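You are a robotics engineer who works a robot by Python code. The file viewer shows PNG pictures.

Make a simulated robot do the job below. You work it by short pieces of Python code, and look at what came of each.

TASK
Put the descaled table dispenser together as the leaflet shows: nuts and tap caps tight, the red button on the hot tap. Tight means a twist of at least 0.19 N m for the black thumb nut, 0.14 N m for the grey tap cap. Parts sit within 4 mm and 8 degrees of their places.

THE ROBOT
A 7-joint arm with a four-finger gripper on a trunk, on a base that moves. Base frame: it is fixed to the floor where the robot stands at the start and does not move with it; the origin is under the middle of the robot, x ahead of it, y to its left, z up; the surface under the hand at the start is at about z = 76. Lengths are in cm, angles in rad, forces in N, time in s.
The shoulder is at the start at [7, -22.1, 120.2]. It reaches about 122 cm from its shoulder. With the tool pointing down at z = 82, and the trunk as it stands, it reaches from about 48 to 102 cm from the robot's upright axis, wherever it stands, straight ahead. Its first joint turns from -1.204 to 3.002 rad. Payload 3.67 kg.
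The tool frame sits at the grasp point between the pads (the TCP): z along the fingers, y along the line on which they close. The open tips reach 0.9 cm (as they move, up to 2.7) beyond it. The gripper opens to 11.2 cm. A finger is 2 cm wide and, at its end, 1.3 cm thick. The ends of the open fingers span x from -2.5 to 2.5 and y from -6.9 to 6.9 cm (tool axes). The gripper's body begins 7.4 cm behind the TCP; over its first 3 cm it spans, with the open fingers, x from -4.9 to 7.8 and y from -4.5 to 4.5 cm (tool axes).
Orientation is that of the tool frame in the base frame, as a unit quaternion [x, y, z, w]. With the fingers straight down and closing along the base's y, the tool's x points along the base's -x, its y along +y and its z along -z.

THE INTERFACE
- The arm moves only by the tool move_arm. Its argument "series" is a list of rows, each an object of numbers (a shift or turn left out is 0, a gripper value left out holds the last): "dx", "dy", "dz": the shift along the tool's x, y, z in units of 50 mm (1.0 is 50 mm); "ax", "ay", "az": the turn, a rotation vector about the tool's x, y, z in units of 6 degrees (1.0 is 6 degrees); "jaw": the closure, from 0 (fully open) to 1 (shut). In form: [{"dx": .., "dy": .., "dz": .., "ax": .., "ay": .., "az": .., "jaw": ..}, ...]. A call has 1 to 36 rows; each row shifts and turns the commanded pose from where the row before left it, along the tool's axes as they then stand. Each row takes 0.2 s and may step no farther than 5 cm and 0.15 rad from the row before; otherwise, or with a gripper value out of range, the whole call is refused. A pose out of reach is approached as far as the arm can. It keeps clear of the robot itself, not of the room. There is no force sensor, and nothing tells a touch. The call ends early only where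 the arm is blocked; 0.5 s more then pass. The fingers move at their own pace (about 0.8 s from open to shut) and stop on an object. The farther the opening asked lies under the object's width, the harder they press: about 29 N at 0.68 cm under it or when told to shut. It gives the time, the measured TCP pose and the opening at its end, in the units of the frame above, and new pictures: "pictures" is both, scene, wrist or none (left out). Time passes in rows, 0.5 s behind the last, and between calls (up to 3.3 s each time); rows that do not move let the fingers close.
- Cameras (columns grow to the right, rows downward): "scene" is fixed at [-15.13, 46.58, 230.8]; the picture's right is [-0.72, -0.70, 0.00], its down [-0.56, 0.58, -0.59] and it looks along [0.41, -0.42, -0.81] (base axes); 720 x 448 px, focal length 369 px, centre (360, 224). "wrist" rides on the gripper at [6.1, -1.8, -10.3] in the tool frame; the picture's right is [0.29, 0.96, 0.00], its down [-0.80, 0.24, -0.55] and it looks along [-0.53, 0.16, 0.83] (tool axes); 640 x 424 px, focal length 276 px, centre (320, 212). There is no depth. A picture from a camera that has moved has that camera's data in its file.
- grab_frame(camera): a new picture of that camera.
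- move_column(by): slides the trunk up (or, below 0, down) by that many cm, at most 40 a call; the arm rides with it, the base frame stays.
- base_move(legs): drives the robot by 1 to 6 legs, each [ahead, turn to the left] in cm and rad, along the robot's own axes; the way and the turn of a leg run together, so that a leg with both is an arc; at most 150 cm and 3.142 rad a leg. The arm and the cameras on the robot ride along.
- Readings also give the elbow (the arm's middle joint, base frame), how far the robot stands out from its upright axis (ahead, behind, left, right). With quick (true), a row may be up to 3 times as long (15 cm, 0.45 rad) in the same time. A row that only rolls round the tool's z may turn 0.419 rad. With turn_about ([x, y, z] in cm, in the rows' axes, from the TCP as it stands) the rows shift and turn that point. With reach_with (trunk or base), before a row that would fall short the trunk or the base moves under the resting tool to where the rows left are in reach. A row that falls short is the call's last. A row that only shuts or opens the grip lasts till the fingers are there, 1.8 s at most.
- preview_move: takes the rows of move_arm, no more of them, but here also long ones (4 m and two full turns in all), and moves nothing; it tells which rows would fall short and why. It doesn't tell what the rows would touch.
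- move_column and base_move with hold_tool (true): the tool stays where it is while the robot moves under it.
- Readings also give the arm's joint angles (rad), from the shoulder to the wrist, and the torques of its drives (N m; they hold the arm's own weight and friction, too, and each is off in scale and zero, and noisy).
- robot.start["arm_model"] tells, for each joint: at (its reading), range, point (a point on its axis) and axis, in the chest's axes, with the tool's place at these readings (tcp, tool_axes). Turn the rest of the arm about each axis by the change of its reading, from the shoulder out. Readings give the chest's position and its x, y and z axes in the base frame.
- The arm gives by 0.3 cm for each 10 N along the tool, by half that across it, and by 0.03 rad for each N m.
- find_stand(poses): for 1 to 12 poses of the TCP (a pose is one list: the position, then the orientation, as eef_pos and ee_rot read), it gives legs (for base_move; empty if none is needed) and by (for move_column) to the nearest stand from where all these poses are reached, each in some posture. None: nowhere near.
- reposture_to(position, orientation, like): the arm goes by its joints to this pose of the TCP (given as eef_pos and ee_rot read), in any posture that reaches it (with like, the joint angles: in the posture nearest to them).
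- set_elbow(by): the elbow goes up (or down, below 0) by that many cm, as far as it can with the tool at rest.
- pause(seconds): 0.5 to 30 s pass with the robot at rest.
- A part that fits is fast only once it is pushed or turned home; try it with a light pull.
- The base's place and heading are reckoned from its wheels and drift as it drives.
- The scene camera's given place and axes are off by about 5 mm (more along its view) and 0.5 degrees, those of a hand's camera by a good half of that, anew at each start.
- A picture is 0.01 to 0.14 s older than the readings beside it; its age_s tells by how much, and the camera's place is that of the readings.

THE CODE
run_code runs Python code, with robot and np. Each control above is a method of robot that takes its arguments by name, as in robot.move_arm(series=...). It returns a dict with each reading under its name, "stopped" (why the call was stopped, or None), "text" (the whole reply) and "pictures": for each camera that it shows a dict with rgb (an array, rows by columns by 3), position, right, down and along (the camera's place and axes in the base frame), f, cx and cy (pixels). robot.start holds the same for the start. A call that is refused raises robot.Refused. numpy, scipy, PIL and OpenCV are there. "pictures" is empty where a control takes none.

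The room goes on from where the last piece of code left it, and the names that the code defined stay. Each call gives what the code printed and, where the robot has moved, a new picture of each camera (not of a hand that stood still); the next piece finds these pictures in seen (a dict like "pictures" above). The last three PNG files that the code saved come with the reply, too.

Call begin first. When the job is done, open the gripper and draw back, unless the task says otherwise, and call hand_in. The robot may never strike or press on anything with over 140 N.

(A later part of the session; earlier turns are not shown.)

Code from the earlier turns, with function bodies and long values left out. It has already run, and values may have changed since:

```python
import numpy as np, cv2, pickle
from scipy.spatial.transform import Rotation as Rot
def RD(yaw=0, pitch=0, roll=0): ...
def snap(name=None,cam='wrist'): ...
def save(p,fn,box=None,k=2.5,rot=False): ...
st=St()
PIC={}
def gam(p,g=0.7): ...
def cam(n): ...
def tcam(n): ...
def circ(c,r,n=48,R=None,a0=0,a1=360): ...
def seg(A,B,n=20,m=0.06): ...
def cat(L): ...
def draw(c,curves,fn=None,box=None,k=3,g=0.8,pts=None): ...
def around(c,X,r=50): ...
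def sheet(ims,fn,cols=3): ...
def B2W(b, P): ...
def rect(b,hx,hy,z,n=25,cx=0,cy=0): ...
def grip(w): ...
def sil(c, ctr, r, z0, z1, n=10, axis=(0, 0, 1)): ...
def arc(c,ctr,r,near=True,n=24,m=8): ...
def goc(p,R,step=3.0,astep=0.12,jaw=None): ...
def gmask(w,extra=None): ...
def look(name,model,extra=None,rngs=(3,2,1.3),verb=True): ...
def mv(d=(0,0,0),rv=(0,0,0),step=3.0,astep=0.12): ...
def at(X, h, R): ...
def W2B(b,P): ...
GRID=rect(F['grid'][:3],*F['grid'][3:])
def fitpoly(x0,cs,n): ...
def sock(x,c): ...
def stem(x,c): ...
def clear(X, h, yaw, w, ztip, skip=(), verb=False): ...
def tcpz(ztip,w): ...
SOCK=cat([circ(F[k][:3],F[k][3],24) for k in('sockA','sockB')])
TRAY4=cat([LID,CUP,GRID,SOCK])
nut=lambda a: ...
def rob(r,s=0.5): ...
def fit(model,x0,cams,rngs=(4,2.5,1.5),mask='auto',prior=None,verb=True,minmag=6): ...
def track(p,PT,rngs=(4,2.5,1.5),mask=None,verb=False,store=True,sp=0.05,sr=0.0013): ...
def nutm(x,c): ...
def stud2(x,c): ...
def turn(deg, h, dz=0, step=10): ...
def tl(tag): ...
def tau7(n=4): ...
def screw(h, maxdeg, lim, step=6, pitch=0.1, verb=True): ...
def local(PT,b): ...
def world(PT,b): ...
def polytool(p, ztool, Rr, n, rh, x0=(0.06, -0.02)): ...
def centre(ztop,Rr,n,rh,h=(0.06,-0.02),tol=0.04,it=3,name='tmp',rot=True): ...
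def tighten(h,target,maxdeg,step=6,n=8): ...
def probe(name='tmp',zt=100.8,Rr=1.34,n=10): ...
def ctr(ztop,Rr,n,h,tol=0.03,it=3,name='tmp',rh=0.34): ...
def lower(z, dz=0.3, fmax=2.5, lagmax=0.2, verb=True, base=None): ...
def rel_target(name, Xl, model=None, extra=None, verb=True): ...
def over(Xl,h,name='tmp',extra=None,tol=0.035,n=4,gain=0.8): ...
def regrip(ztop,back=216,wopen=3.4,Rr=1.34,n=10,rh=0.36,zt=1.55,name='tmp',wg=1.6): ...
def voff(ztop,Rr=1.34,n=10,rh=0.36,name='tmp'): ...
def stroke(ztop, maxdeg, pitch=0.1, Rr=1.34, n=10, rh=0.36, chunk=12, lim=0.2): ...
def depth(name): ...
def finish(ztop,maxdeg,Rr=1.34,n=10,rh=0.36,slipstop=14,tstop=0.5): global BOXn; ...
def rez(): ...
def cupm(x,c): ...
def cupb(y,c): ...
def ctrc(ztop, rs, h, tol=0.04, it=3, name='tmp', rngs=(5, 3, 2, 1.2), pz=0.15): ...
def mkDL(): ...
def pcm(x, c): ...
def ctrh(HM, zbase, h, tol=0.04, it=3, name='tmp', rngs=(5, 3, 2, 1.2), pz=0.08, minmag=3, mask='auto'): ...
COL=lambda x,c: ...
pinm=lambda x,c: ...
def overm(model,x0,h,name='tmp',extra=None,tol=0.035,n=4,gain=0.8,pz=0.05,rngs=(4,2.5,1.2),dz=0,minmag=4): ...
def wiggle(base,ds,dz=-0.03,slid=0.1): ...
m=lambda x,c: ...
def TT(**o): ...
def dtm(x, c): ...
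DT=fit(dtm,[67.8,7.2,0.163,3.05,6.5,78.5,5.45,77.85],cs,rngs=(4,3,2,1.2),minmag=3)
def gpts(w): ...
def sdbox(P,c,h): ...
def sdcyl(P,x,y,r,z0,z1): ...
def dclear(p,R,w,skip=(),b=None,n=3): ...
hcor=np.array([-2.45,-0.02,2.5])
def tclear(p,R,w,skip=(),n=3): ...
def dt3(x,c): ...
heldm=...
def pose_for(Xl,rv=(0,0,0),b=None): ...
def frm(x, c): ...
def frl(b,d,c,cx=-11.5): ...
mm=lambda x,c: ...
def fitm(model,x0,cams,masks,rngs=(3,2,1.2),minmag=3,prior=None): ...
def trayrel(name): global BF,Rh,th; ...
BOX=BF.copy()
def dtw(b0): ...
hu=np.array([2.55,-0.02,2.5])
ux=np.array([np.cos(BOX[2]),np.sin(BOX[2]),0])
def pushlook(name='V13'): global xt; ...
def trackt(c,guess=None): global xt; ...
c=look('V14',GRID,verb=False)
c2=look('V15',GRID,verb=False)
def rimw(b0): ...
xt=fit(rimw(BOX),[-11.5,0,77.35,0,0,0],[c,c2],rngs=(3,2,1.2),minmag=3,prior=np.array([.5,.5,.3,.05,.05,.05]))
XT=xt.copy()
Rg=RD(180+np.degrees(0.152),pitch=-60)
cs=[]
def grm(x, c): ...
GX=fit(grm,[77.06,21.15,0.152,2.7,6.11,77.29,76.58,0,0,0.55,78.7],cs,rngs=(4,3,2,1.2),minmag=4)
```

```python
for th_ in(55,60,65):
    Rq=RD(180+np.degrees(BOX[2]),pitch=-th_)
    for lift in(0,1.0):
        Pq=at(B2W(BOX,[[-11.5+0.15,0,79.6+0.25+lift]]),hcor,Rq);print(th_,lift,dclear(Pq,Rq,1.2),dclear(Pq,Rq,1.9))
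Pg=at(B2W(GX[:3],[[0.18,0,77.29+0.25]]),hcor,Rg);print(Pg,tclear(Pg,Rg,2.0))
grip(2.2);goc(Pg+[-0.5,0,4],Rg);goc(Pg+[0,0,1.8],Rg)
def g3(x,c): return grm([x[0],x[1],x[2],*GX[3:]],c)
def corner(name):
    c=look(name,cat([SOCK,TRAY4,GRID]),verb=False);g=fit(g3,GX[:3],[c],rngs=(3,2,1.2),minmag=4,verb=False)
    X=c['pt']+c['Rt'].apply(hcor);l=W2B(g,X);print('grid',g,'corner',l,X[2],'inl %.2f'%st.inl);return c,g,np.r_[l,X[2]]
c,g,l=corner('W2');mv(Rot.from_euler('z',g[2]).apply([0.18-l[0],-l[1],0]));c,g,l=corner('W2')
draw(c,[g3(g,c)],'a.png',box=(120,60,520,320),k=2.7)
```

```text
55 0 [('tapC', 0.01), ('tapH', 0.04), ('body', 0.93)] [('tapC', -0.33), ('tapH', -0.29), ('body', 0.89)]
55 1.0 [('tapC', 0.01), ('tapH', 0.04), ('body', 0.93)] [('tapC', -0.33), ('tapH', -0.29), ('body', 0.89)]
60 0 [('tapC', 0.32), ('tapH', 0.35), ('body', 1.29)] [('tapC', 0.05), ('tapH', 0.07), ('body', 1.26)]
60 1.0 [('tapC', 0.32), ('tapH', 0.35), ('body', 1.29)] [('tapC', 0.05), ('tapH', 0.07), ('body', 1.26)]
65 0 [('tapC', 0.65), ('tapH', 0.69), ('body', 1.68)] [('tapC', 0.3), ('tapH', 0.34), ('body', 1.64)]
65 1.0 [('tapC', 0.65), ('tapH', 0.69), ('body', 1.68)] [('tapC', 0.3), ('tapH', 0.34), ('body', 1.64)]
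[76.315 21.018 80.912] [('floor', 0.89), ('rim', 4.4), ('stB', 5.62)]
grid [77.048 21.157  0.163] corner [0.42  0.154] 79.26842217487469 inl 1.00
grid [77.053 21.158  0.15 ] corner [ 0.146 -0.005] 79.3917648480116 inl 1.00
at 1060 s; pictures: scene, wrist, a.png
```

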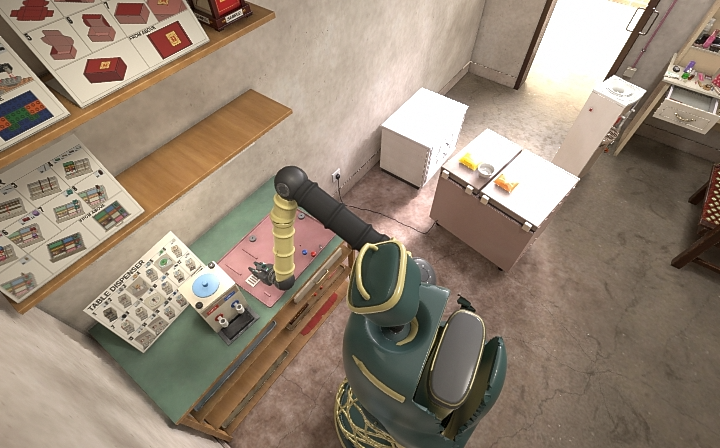

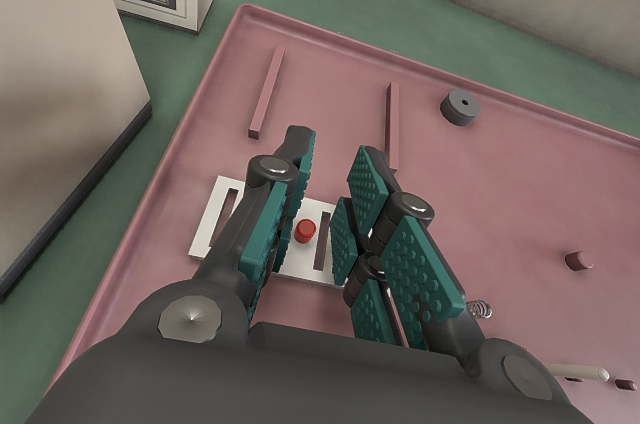

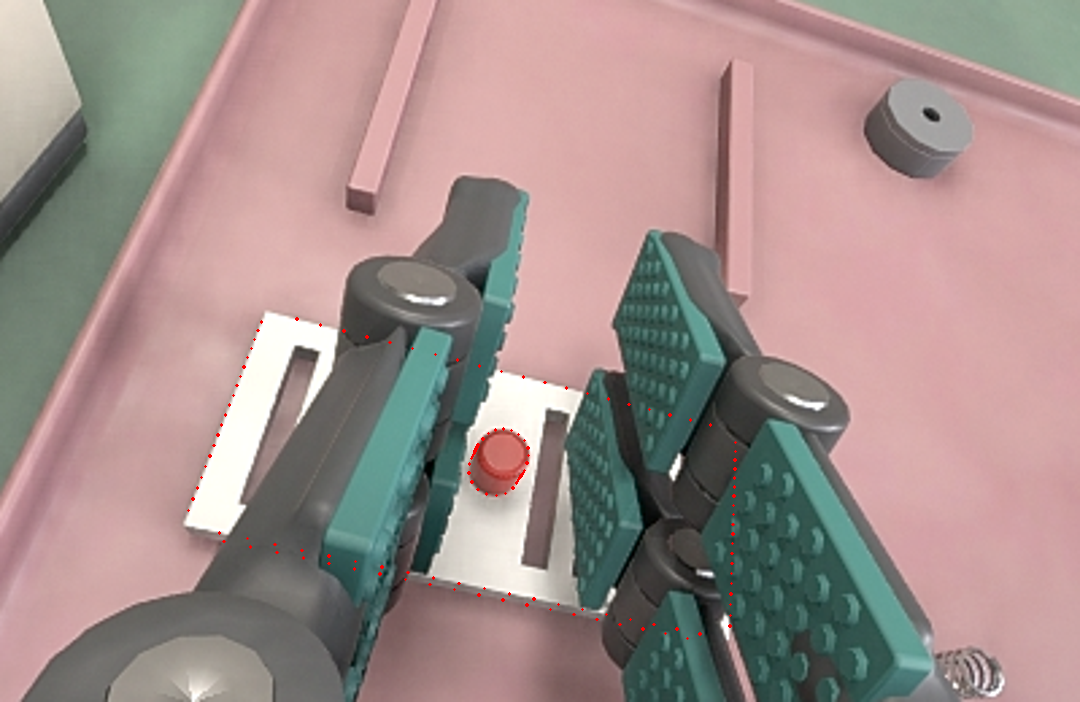

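```python
Rg=RD(188.7,pitch=-67);X=st.cp+st.cR.apply(hcor);goc(at(X,hcor,Rg),Rg);c,g,l=corner('W3')
print(tclear(st.cp-[0,0,1.85],Rg,2.2))
mv(Rot.from_euler('z',g[2]).apply([0.2-l[0],-l[1],0])+[0,0,-0.9],step=0.5);c,g,l=corner('W3')
mv(Rot.from_euler('z',g[2]).apply([0.2-l[0],-l[1],0]))
r=lower(st.cp[2]+77.56-l[2],dz=0.2,lagmax=0.35,fmax=1.6);c,g,l=corner('W4')
if not r and abs(l[1])<0.2:
    grip(1.45);print(st.w);grip(1.0);print(st.w);grip(0.45);tl('g');c,g,l=corner('W5')
    Rh=c['Rt'].inv()*Rot.from_euler('z',g[2]);th=c['Rt'].inv().apply(np.array([g[0],g[1],76.59])-c['pt'])
    mv([0,0,0.6]);mv([0,0,2.5]);tl('up')
    def grl(c):
        P,T=grm([0,0,0,*GX[3:]],dict(position=c['position']+[0,0,76.59]));return P-[0,0,76.59],T
    HG=heldm(grl,Rh,th);p=snap('W6')
    hx=fit(HG,np.zeros(6),[tcam(p)],prior=np.array([.3,.3,.1,.05,.05,.05]),rngs=(5,3,2,1.2),minmag=4)
    draw(tcam(p),[HG(hx,tcam(p))],'a.png',box=(120,100,520,360),k=2.7)
```

```text
grid [77.054 21.151  0.166] corner [ 0.235 -0.055] 79.30754981384675 inl 1.00
[('floor', 0.85), ('rim', 2.65), ('sockB', 5.18)]
grid [77.058 21.168  0.148] corner [0.129 0.06 ] 78.44640005084898 inl 1.00
free 81.24/-0.23/0.0 81.08/-0.19/0.9 80.88/-0.19/0.5 80.76/-0.11/0.3 80.72/-0.07/-0.3 lag [ 0.201 -0.005 -0.066]
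grid [77.075 21.198  0.135] corner [ 0.208 -0.062] 77.47465475949932 inl 0.92
1.47
1.19
g q7 -0.26 z 80.73 lag [ 0.08  0.1  -0.06] rot [1. 0. 3.] tau1 41.3 tau567 [-0.33 -1.23  0.05] w 1.19
grid [77.037 21.152  0.152] corner [0.166 0.   ] 77.60722464222877 inl 1.00
up q7 -0.27 z 83.79 lag [ 0.05 -0.03 -0.1 ] rot [1. 4. 2.] tau1 42.2 tau567 [-0.48 -1.63  0.11] w 1.19
fit [-0.006 -0.005  0.     0.002 -0.002  0.001] n 18 med 0.02 inl 1.00
at 1070 s; pictures: scene, wrist, a.png
```

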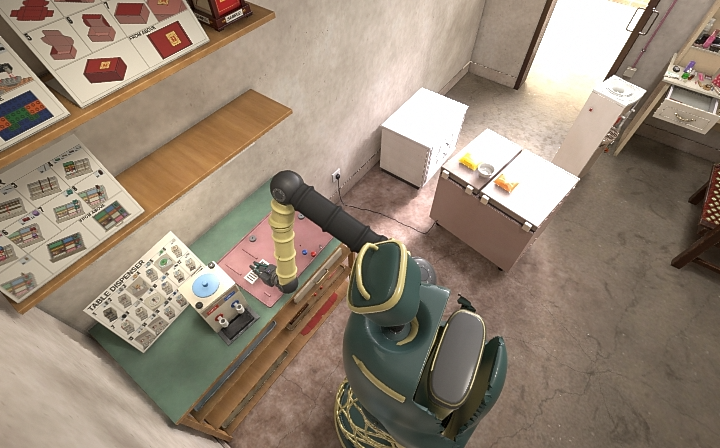

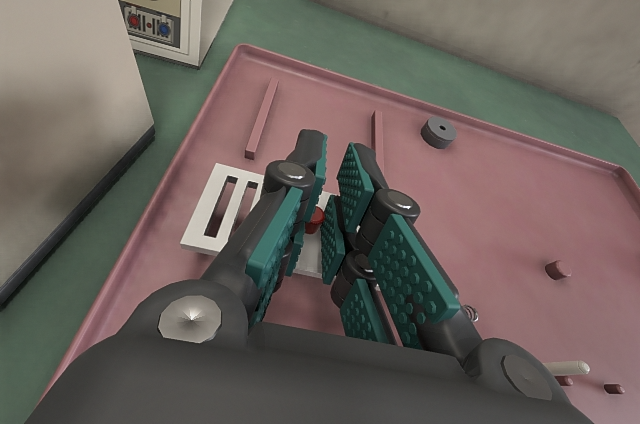

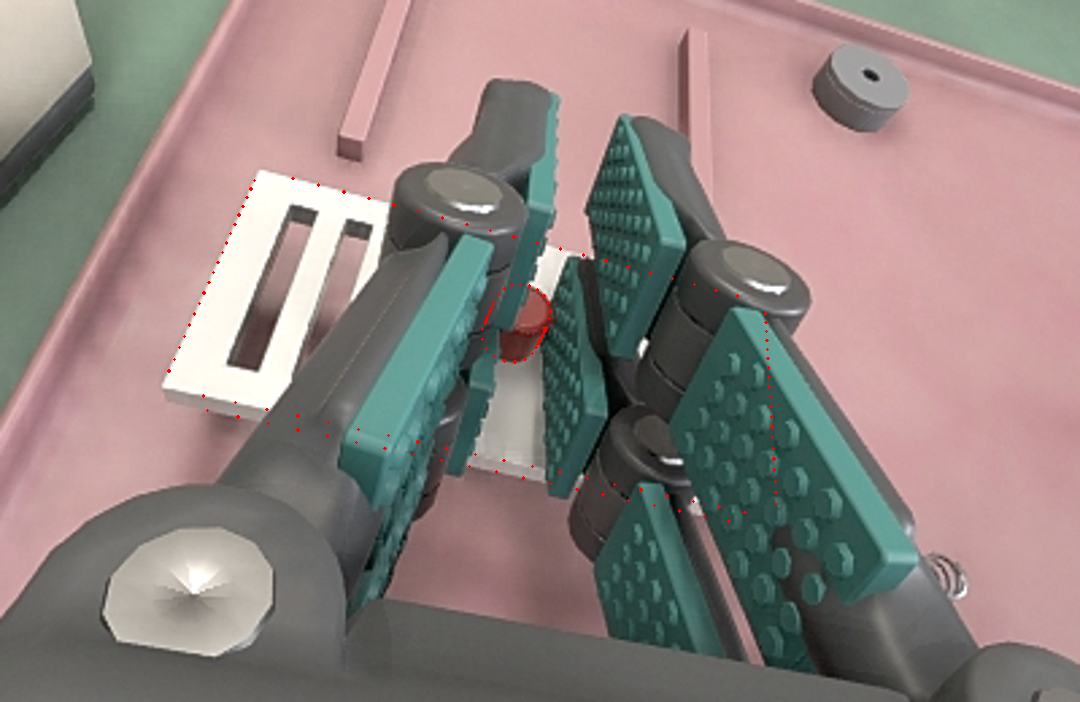

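```python
GH=Rh.apply(np.array([[a*2.8,b_*6.2,z] for a in(1,-1) for b_ in(1,-1) for z in(0,0.75)]))+th
FIX=cat([SOCK,TRAY4])
P,R=pose_for([-20,-20,82]);goc(np.array([70,21,86.]),Rg);goc(P,R,step=2.5)
P,R=pose_for([-19.5,0,80.3]);print(dclear(P,R,1.2));goc(P+[0,0,1.5],R,step=2.5);goc(P,R);tl('x')
def gridrel(name,fitt=True):
    global XT
    p=snap(name);c=cam(p);m=gmask(c['w'],GH)
    if fitt: XT=fit(rimw(BOX),XT,[c],rngs=(3,2,1.2),minmag=3,mask=m,prior=np.array([.3,.3,.05,.003,.003,.02]))
    HG=heldm(grl,Rh,th);hx=fit(HG,np.zeros(6),[tcam(p)],prior=np.array([.05,.05,.03,.01,.01,.03]),rngs=(2,1.2),minmag=4,verb=False)
    bt=np.r_[B2W(BOX,[list(XT[:3])])[:2],BOX[2]+XT[5]]
    X=c['pt']+c['Rt'].apply(th+Rh.apply(hx[:3]));rv=(Rot.from_euler('z',-bt[2])*c['Rt']*Rh*Rot.from_rotvec(hx[3:])).as_rotvec()
    loc=np.r_[W2B(bt,X),X[2]];print('grid in tray',loc,'rot',rv*1000,'slip',hx)
    P,T=HG(hx,tcam(p));draw(c,[rimw(BOX)(XT,c),(c['Rt'].apply(P)+c['pt'],c['Rt'].apply(T))],'a.png',box=(120,40,520,320),k=2.8,g=0.55)
    return loc,rv
XT=np.array([-11.5,0.05,77.37,0,0,-0.004]);loc,rv=gridrel('W7')
```

```text
[('tapC', 4.88), ('tapH', 4.91), ('table', 5.2)]
x q7 -0.31 z 84.34 lag [ 0.14  0.02 -0.21] rot [4. 2. 4.] tau1 37.2 tau567 [-0.57 -1.56  0.01] w 1.19
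fit [-11.803   0.058  77.329   0.      0.     -0.002] n 60 med 0.11 inl 0.83
grid in tray [-7.601 -0.088 80.045] rot [4.616 0.739 5.454] slip [-0.001  0.001  0.001  0.001 -0.001 -0.001]
at 1075 s; pictures: scene, wrist, a.png
```

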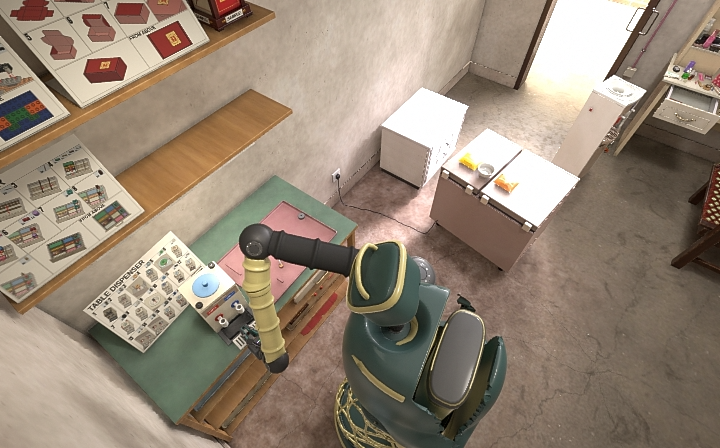

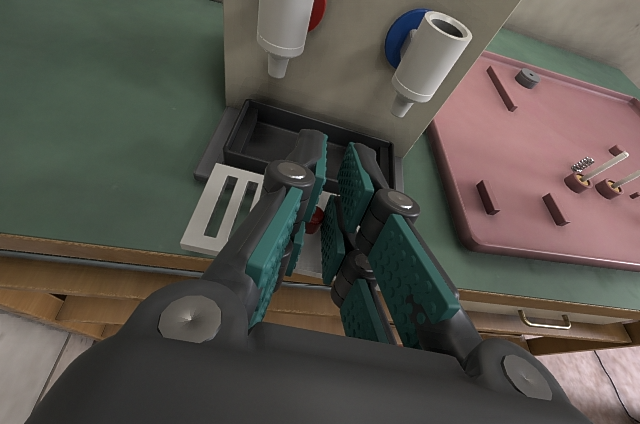

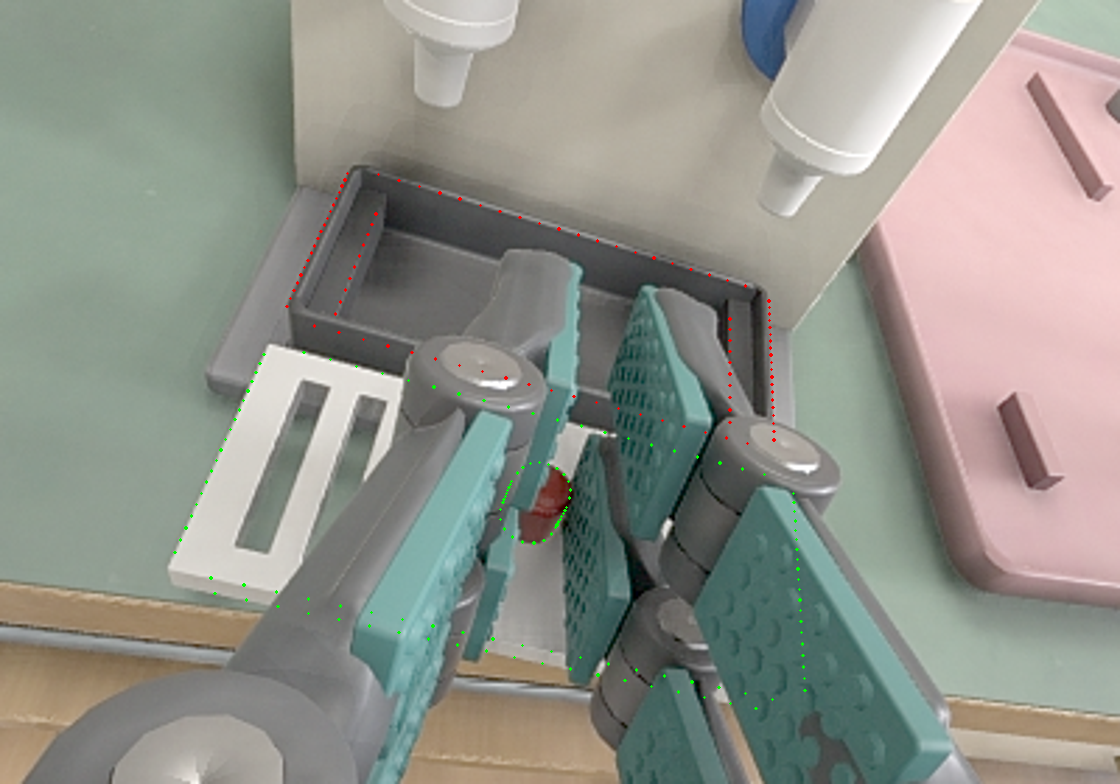

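```python
def rimw(b0):
    def m(x,c):
        Rr=Rot.from_euler('z',b0[2])*Rot.from_rotvec(x[3:6]);t=B2W(b0,[list(x[:3])]);z=2.14
        P,T=cat([seg([3.08,-6.0,z],[3.08,6.0,z],30),seg([-2.7,6.47,z],[2.7,6.47,z],16),seg([-2.7,-6.47,z],[2.7,-6.47,z],16),seg([-2.4,5.44,1.52],[2.4,5.44,1.52],10),seg([-2.4,-5.44,1.52],[2.4,-5.44,1.52],10)]);return Rr.apply(P)+t,Rr.apply(T)
    return m
def gridrel(name,x0=None):
    global XT
    c=look(name,FIX,GH,verb=False);p=PIC[name];m=gmask(c['w'],GH)
    if x0 is not None: XT=np.array(x0,float)
    XT=fit(rimw(BOX),XT,[c],rngs=(1.5,1.2),minmag=3,mask=m,prior=np.array([.3,.3,.05,.003,.003,.02]))
    HG=heldm(grl,Rh,th);hx=fit(HG,np.zeros(6),[tcam(p)],prior=np.array([.05,.05,.03,.01,.01,.03]),rngs=(2,1.2),minmag=4,verb=False)
    bt=np.r_[B2W(BOX,[list(XT[:3])])[:2],BOX[2]+XT[5]]
    X=c['pt']+c['Rt'].apply(th+Rh.apply(hx[:3]));rv=(Rot.from_euler('z',-bt[2])*c['Rt']*Rh*Rot.from_rotvec(hx[3:])).as_rotvec()
    loc=np.r_[W2B(bt,X),X[2]];print('grid in tray',loc,'rot',rv*1000,'slip',hx)
    P,T=HG(hx,tcam(p));draw(c,[rimw(BOX)(XT,c),(c['Rt'].apply(P)+c['pt'],c['Rt'].apply(T))],'a.png',box=(150,60,450,280),k=3.8,g=0.55)
    return loc,rv
loc,rv=gridrel('W8',[-11.45,0.05,77.37,0,0,-0.004])
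uy=np.array([-ux[1],ux[0],0])
mv(ux*(-4-loc[0])-uy*loc[1]+[0,0,80.2-loc[2]],step=1.5);loc,rv=gridrel('W9');tl('x')
```

```text
fit [-11.676  -0.046  77.346  -0.      0.      0.001] n 63 med 0.27 inl 0.81
grid in tray [-7.78  -0.015 80.089] rot [3.836 1.809 1.074] slip [-0.001  0.001  0.001  0.001 -0.001 -0.001]
fit [-11.676  -0.023  77.344  -0.      0.      0.001] n 21 med 0.11 inl 0.95
grid in tray [-4.001  0.023 80.264] rot [2.999 4.267 3.716] slip [-0.002  0.002  0.001  0.001 -0.001 -0.001]
x q7 -0.34 z 84.48 lag [ 0.01  0.01 -0.18] rot [3. 2. 6.] tau1 38.7 tau567 [-0.54 -1.52 -0.02] w 1.19
at 1076 s; pictures: scene, wrist, a.png
```

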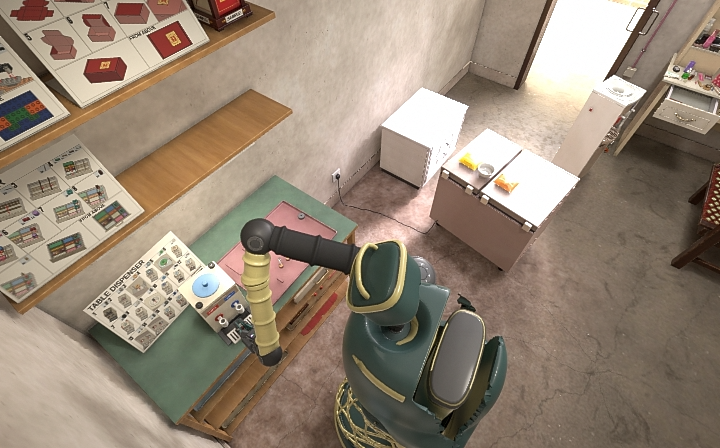

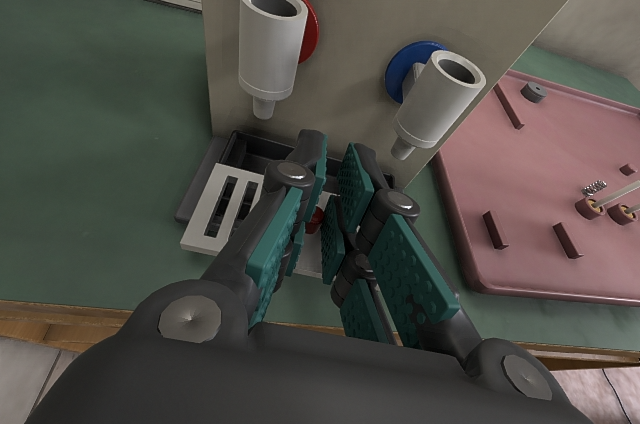

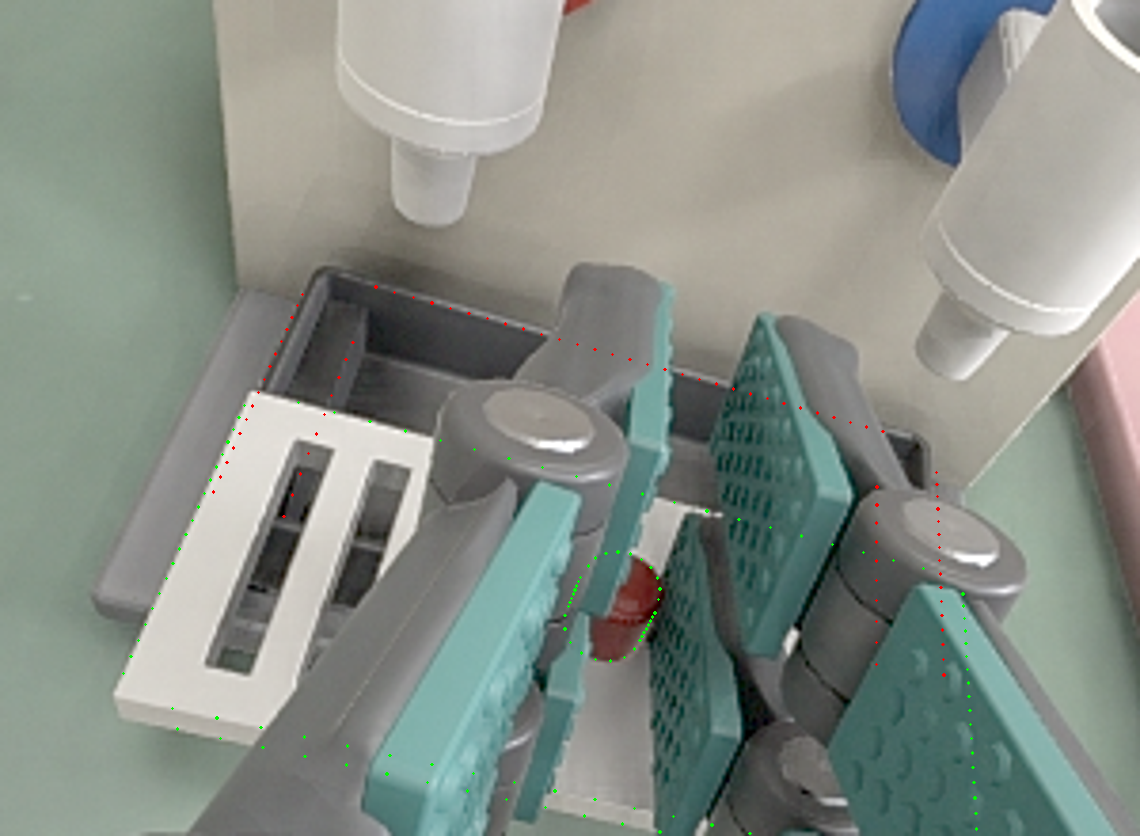

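```python
cs=[cam(n) for n in('V0','V1','V2','V3')]
def inn(x,c): return rect(DT[:3],x[0],x[1],x[2],20)
xi=fit(inn,[2.82,6.22,78.7],cs,rngs=(1.2,1.0),minmag=2)
c=cam('W8');c2=cam('W7')
def rim2(x,c):
    Rr=Rot.from_euler('z',BOX[2]+x[3]);t=B2W(BOX,[list(x[:3])]);z=2.12
    L=[seg([2.82,-5.8,z],[2.82,5.8,z],30),seg([-2.7,6.47,z],[2.7,6.47,z],16),seg([-2.7,-6.47,z],[2.7,-6.47,z],16),seg([-2.4,-6.22,z],[2.4,-6.22,z],10),seg([-1.4,5.44,1.52],[2.4,5.44,1.52],10),seg([-1.4,-5.44,1.52],[2.4,-5.44,1.52],10),seg([-3.05,-6,z],[-3.05,6,z],20)]
    P,T=cat(L);return Rr.apply(P)+t,Rr.apply(T)
x2=fit(rim2,[-11.35,0.0,77.2,0],[c,c2],rngs=(1.5,1.2),minmag=2,mask=gmask(1.2,GH))
draw(c,[rim2(x2,c)],'a.png',box=(205,90,415,220),k=6,g=0.45)
```

```text
fit [ 2.866  6.248 78.68 ] n 286 med 0.37 inl 0.70
fit [-11.331   0.012  77.142   0.   ] n 138 med 0.15 inl 0.87
at 1076 s; pictures: a.png
```

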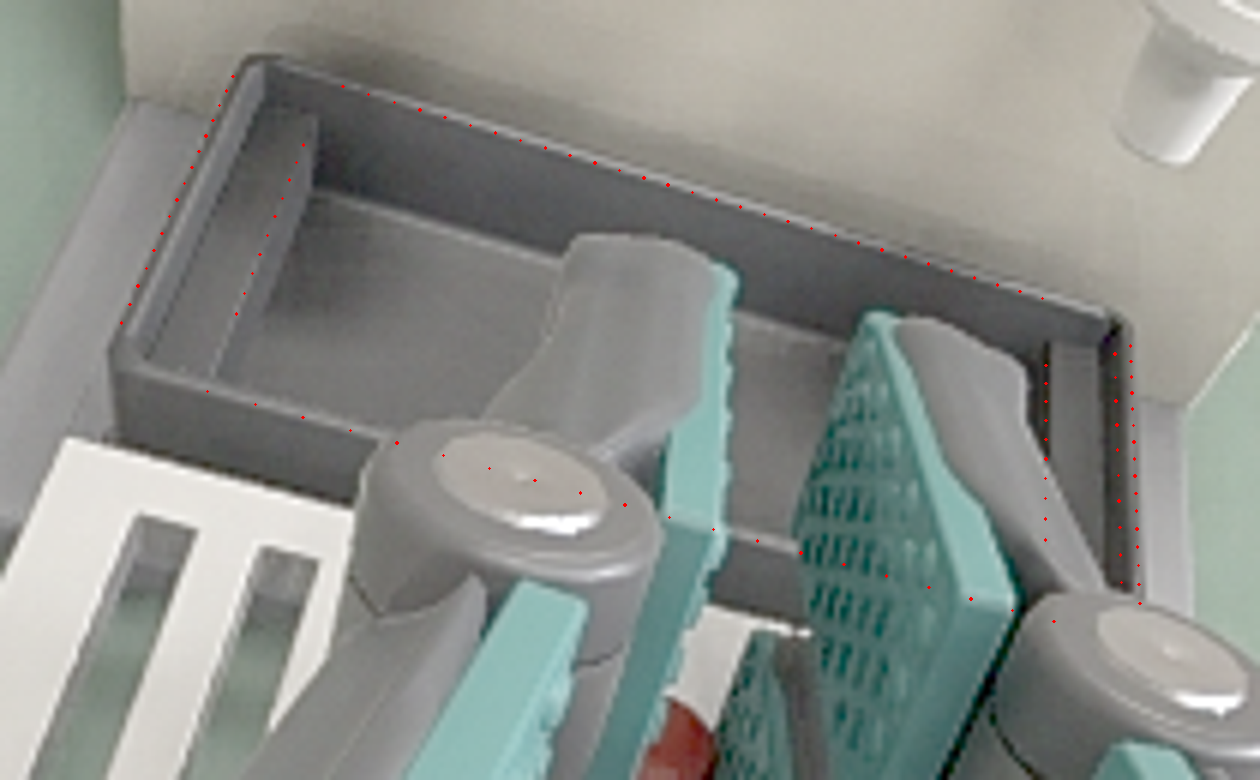

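```python
XT=np.array([x2[0],x2[1],x2[2],0,0,x2[3]])
def rimw(b0): return lambda x,c: rim2([x[0],x[1],x[2],x[5]],c)
loc,rv=gridrel('W9')
print(dclear(st.p-ux*loc[0]+[0,0,-0.5],st.R,1.2))
mv(ux*(-1.2-loc[0])-uy*loc[1]+[0,0,XT[2]+2.6-loc[2]],step=1.0);loc,rv=gridrel('W10')
mv(ux*(0-loc[0])-uy*loc[1]+[0,0,XT[2]+2.45-loc[2]],step=0.6);loc,rv=gridrel('W11');tl('x')
```

```text
fit [-11.195   0.041  77.144   0.      0.     -0.   ] n 23 med 0.07 inl 1.00
grid in tray [-4.481 -0.047 80.267] rot [2.986 4.382 5.088] slip [-0.002  0.002  0.     0.001 -0.001 -0.001]
[('tapC', 0.65), ('tapH', 0.67), ('body', 1.52)]
fit [-11.166   0.041  77.145   0.      0.     -0.001] n 2 med 0.45 inl 1.00
grid in tray [-1.311 -0.019 79.673] rot [5.188 2.082 3.843] slip [-0.002  0.003  0.001  0.001 -0.001 -0.   ]
fit [-11.188   0.041  77.145   0.      0.     -0.001] n 1 med 0.01 inl 1.00
grid in tray [ 0.09  -0.011 79.557] rot [7.657 1.646 0.228] slip [ 0.006  0.003  0.003  0.003 -0.002 -0.005]
x q7 -0.38 z 83.90 lag [ 0.17 -0.   -0.16] rot [4. 2. 4.] tau1 40.8 tau567 [-0.76 -1.56  0.05] w 1.19
at 1079 s; pictures: scene, wrist, a.png
```

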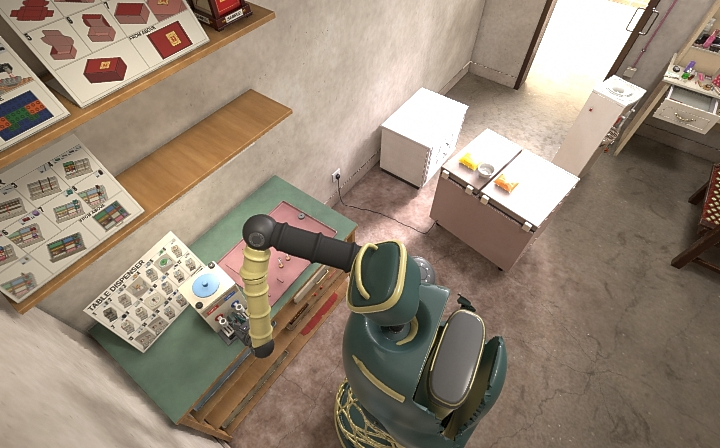

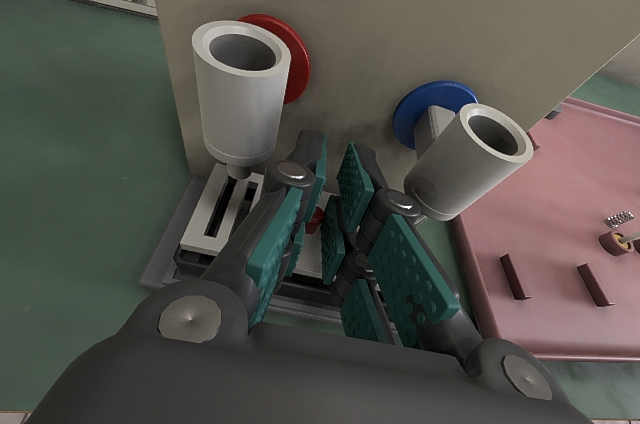

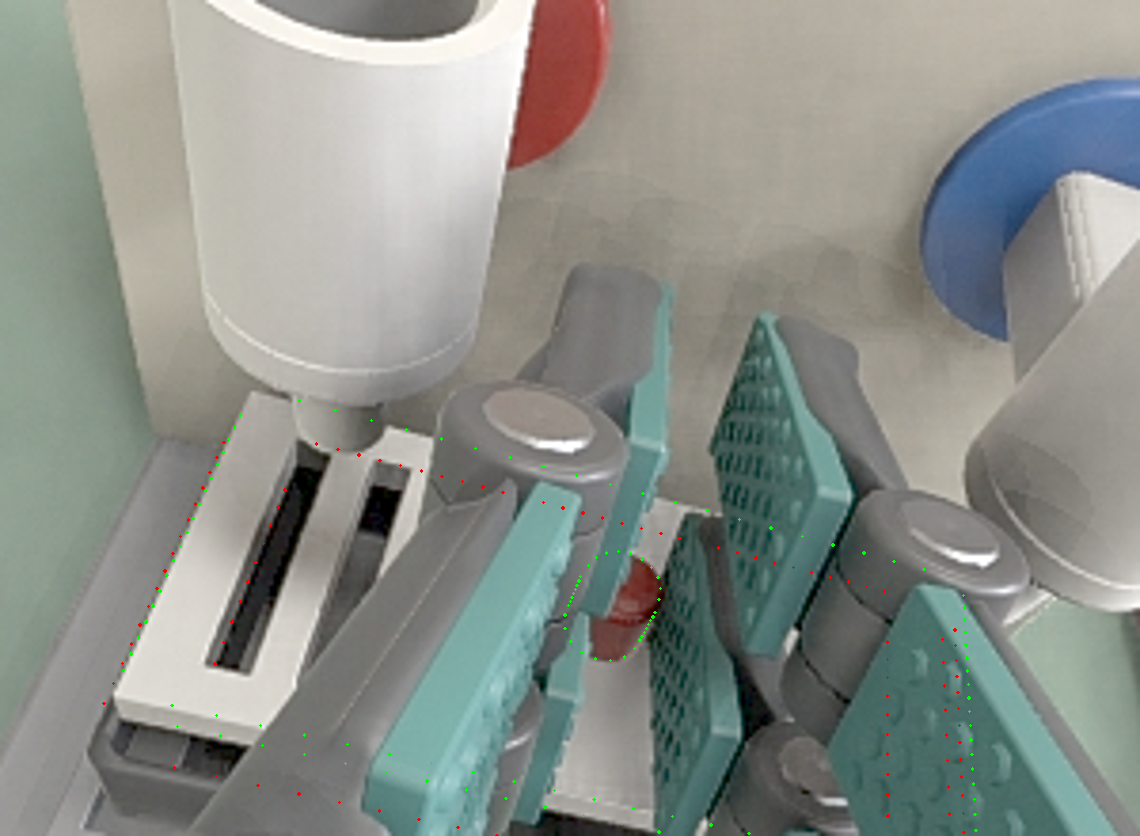

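```python
XT=np.array([-11.32,0.02,77.145,0,0,0])
def gl(name):
    c=look(name,FIX,GH,verb=False);X=c['pt']+c['Rt'].apply(th);loc=np.r_[W2B(BOX,X)-XT[:2],X[2]];print('grid in tray',loc);return c,loc
mv(-ux*0.2);c,loc=gl('W12')
if abs(loc[0])>0.05 or abs(loc[1])>0.05: mv(-ux*loc[0]*0.8-uy*loc[1]*0.8);c,loc=gl('W12')
r=lower(st.cp[2]-1.2,dz=0.12,lagmax=0.35,fmax=1.6);c,loc=gl('W13');tl('x')
draw(c,[rimw(BOX)(XT,c)],'a.png',box=(150,130,370,300),k=5,g=0.55)
```

```text
grid in tray [ 0.096  0.116 79.731]
grid in tray [-0.042 -0.118 79.595]
CONTACT 83.86/-0.08/0.0 83.56/-0.26/-0.6 83.63/-0.07/0.9 83.43/-0.15/-0.2 83.41/-0.05/0.6 83.22/-0.12/-0.5 83.05/-0.17/-0.3 83.03/-0.07/0.6 83.01/0.03/2.5 lag [0.136 0.082 0.027]
grid in tray [ 0.054  0.013 78.718]
x q7 -0.38 z 83.01 lag [0.14 0.08 0.03] rot [ 2. -1.  3.] tau1 37.5 tau567 [-0.33 -1.03  0.  ] w 1.19
at 1084 s; pictures: scene, wrist, a.png
```

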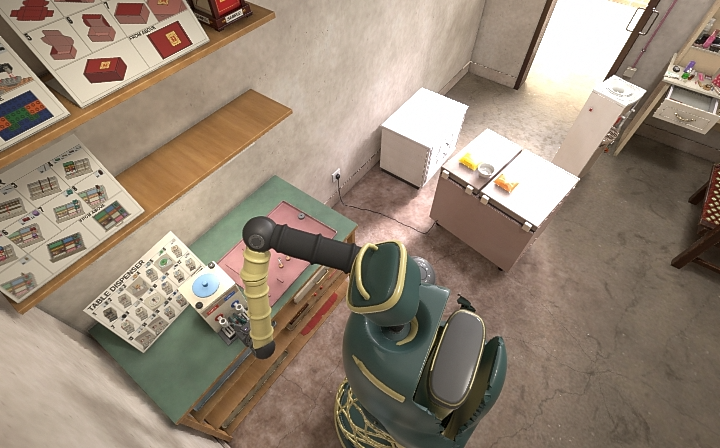

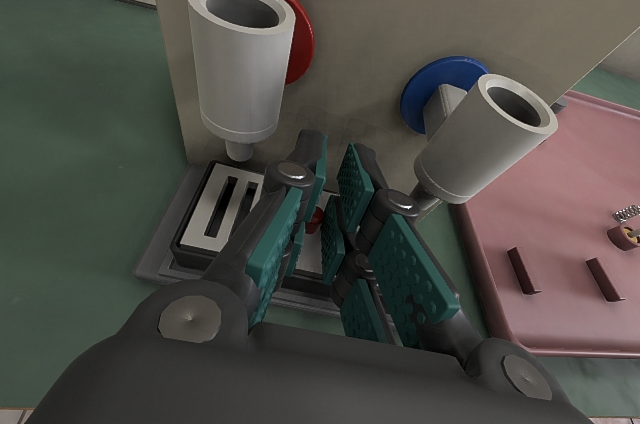

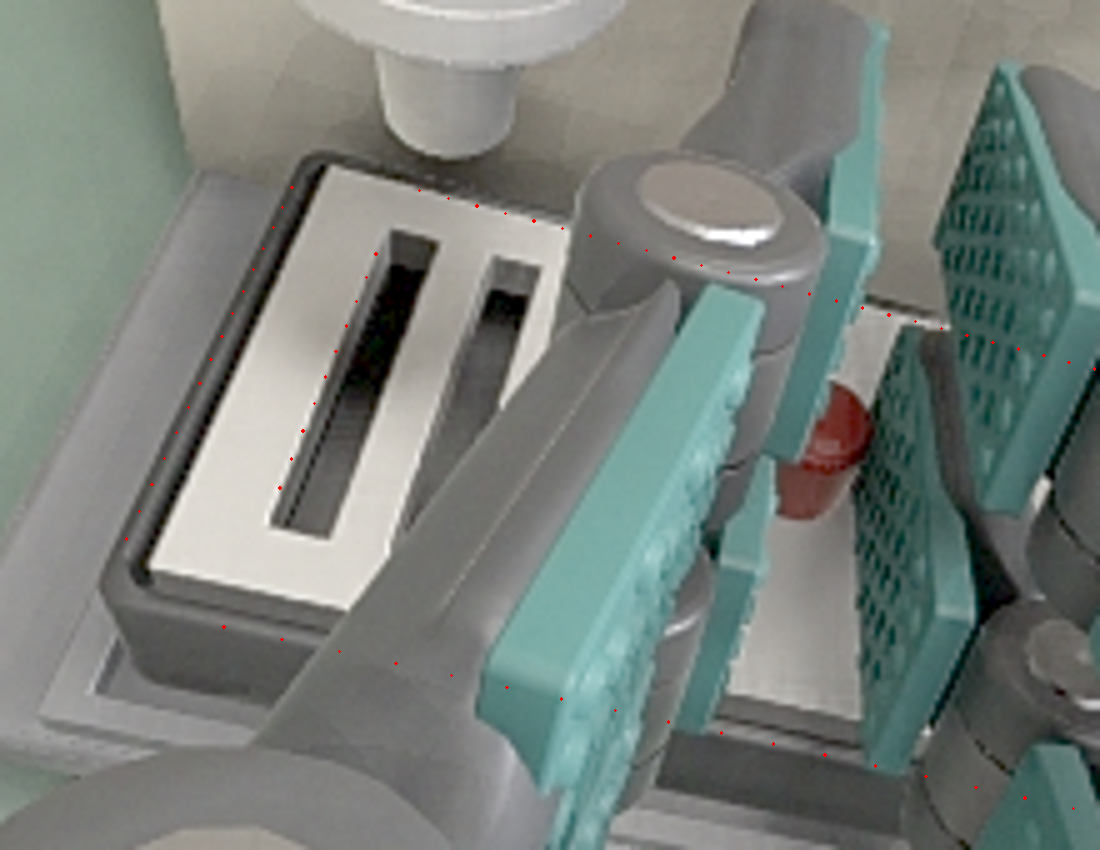

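```python
mv([0,0,0.12]);grip(1.75);a_=st.cR.apply([0,0,-1]);mv(a_*2+[0,0,0.2],step=0.7);mv(a_*5,step=2);grip(11.2)
c=look('W14',FIX,verb=False)
def gw(x,c):
    Rr=Rot.from_euler('z',BOX[2])*Rot.from_rotvec(x[3:6]);t=B2W(BOX,[list(x[:3])])
    P,T=rect([0,0,0],2.7,6.11,0.7,20);return Rr.apply(P)+t,Rr.apply(T)
goc(B2W(BOX,[[-21,-6,84.]]),RD(180+30,pitch=-60));c2=look('W15',FIX,verb=False)
xg=fit(gw,[-11.3,0,78.7,0,0,0],[c,c2],rngs=(3,2,1.2),minmag=5)
draw(c2,[gw(xg,c2)],'a.png',box=(140,20,500,260),k=3.3,g=0.6)
```

```text
fit [-11.395  -0.008  78.829  -0.002   0.      0.002] n 160 med 0.12 inl 1.00
at 1090 s; pictures: scene, wrist, a.png
```

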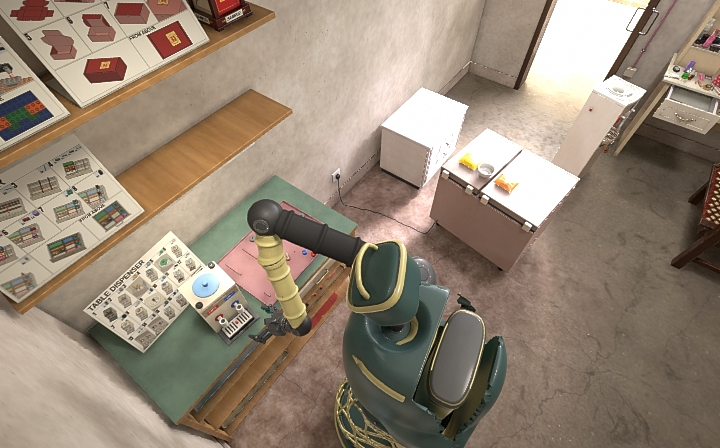

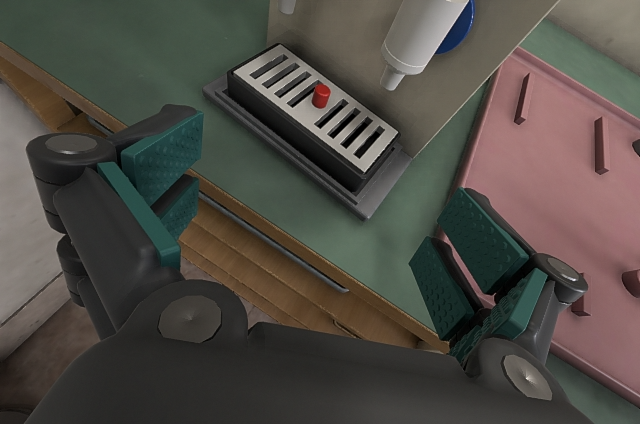

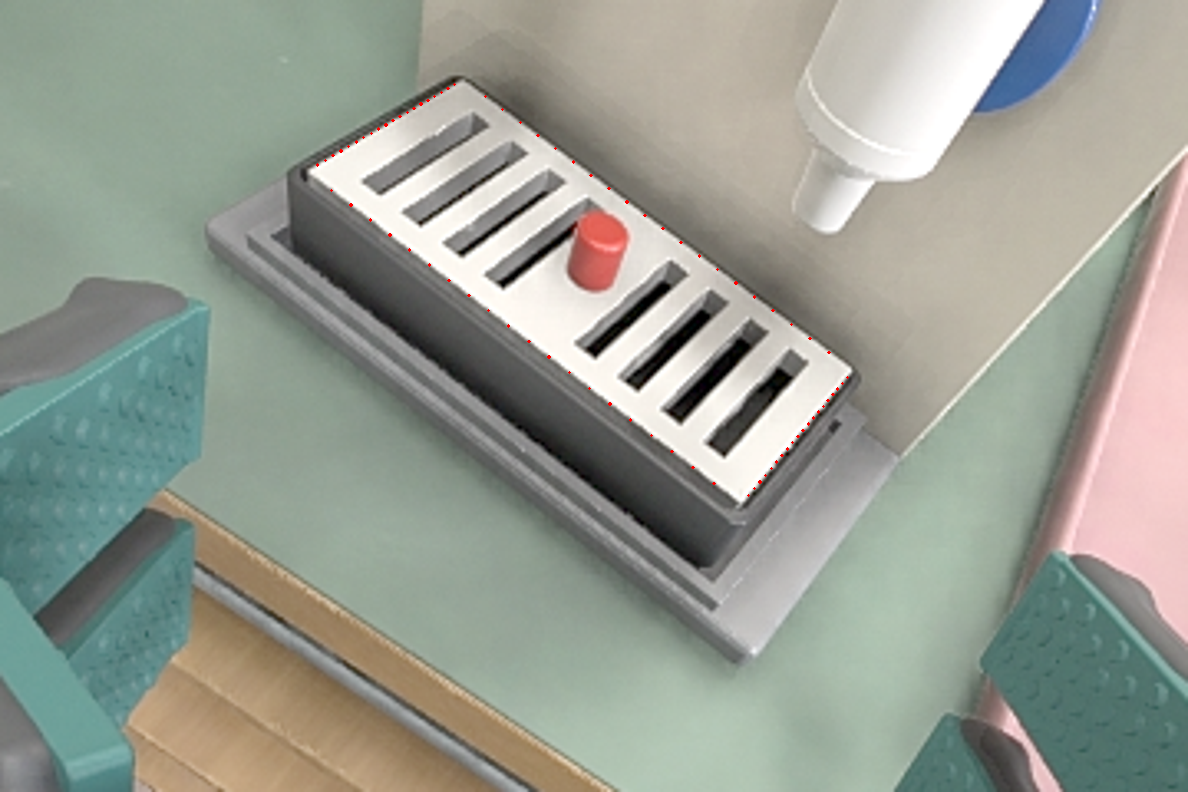

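```python
goc(np.array([55,25,92.]),RD(182,pitch=-30));grip(3)
goc(np.array([64,16,95.]),RD(140));R=RD(92.2);goc(np.array([68,14,92.]),R);rez()
goc(np.array([73.3,12.4,86.5]),R);tl('x');c=look('Y0',FIX)
goc(np.array([73.3,9,85.5]),RD(92.2,pitch=25));c2=look('Y1',FIX)
def stm(x,c): # x,y,ztop,r,zseal
    return cat([sil(c,x,x[3],x[4]+0.4,x[2]-0.2,14),arc(c,[x[0],x[1],x[2]-0.05],x[3]*0.85,False,8)])
sheet([draw(k,[],box=around(k,[73.6,8.3,79.5],75),k=4.5,g=0.7) for k in(c,c2)],'a.png',cols=2)
```

```text
rezero [ 0.195  0.05  -0.16 ] [2.098 0.802 1.202]
x q7 -0.48 z 86.49 lag [-0.1  -0.1  -0.01] rot [-0. -0.  5.] tau1 40.9 tau567 [-0.1  -0.05  0.08] w 2.98
track d [ 0.025  0.04  -0.083] [ 0.331 -0.219 -0.294] n 96 med 0.22
 actual-cmd [-0.072 -0.039 -0.096] [ 1.021 -0.729  4.546]
track d [ 0.047  0.081 -0.115] [ 0.093 -0.282 -0.488] n 92 med 0.29
 actual-cmd [-0.03   0.136 -0.056] [ 1.058 -0.426 -0.514]
at 1102 s; pictures: scene, wrist, a.png
```

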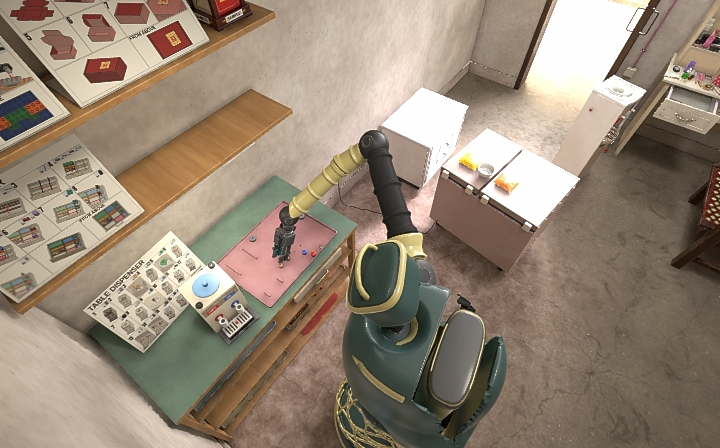

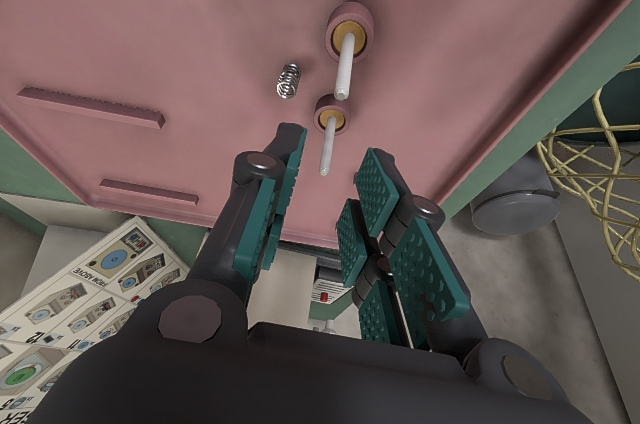

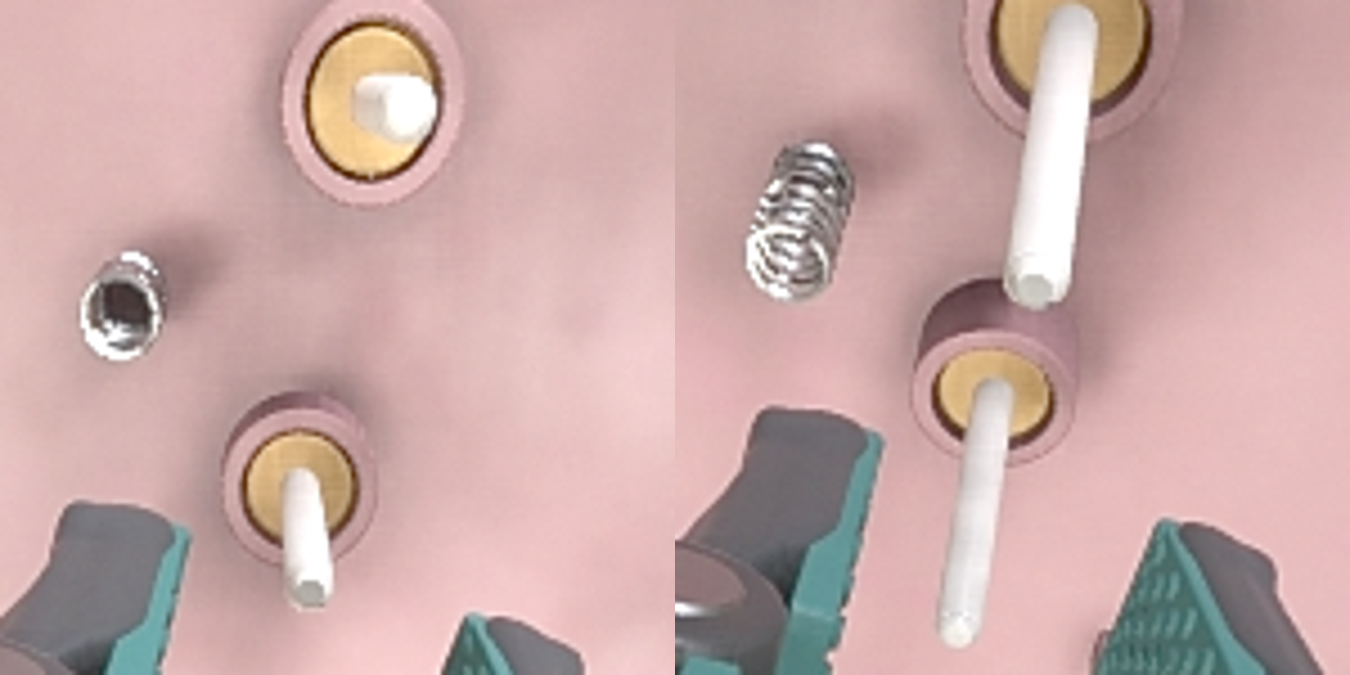

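```python
def stm(x,c): # x,y,ztop,r,zseal,rseal,rtop
    return cat([sil(c,x,x[3],x[4]+0.5,x[2]-0.3,14),circ(x[:3],x[6],10),arc(c,[x[0],x[1],x[4]],x[5],False,14)])
SB_=fit(stm,[73.185,10.695,82.25,0.29,77.5,0.76,0.18],[c,c2],rngs=(2,1.2),minmag=4)
SA_=fit(stm,[74.02,5.775,82.25,0.29,77.5,0.76,0.18],[c,c2],rngs=(2,1.2),minmag=4)
def spm(x,c): return cat([circ(x[:3],x[3],16),arc(c,[x[0],x[1],76.6],x[3],True,8)])
SPA=fit(spm,[76.38,9.2,78.5,0.56],[c,c2],rngs=(3,2,1.2),minmag=4)
sheet([draw(k,[stm(SB_,k),stm(SA_,k),spm(SPA,k)],box=around(k,[73.6,8.3,79.5],75),k=4.5,g=0.7) for k in(c,c2)],'a.png',cols=2)
```

```text
fit [73.163 10.741 82.033  0.279 77.502  0.784  0.182] n 102 med 0.24 inl 0.95
fit [74.02   5.799 82.121  0.293 77.564  0.794  0.175] n 103 med 0.13 inl 0.92
fit [76.413  9.222 78.353  0.485] n 48 med 0.40 inl 0.73
at 1102 s; pictures: a.png
```

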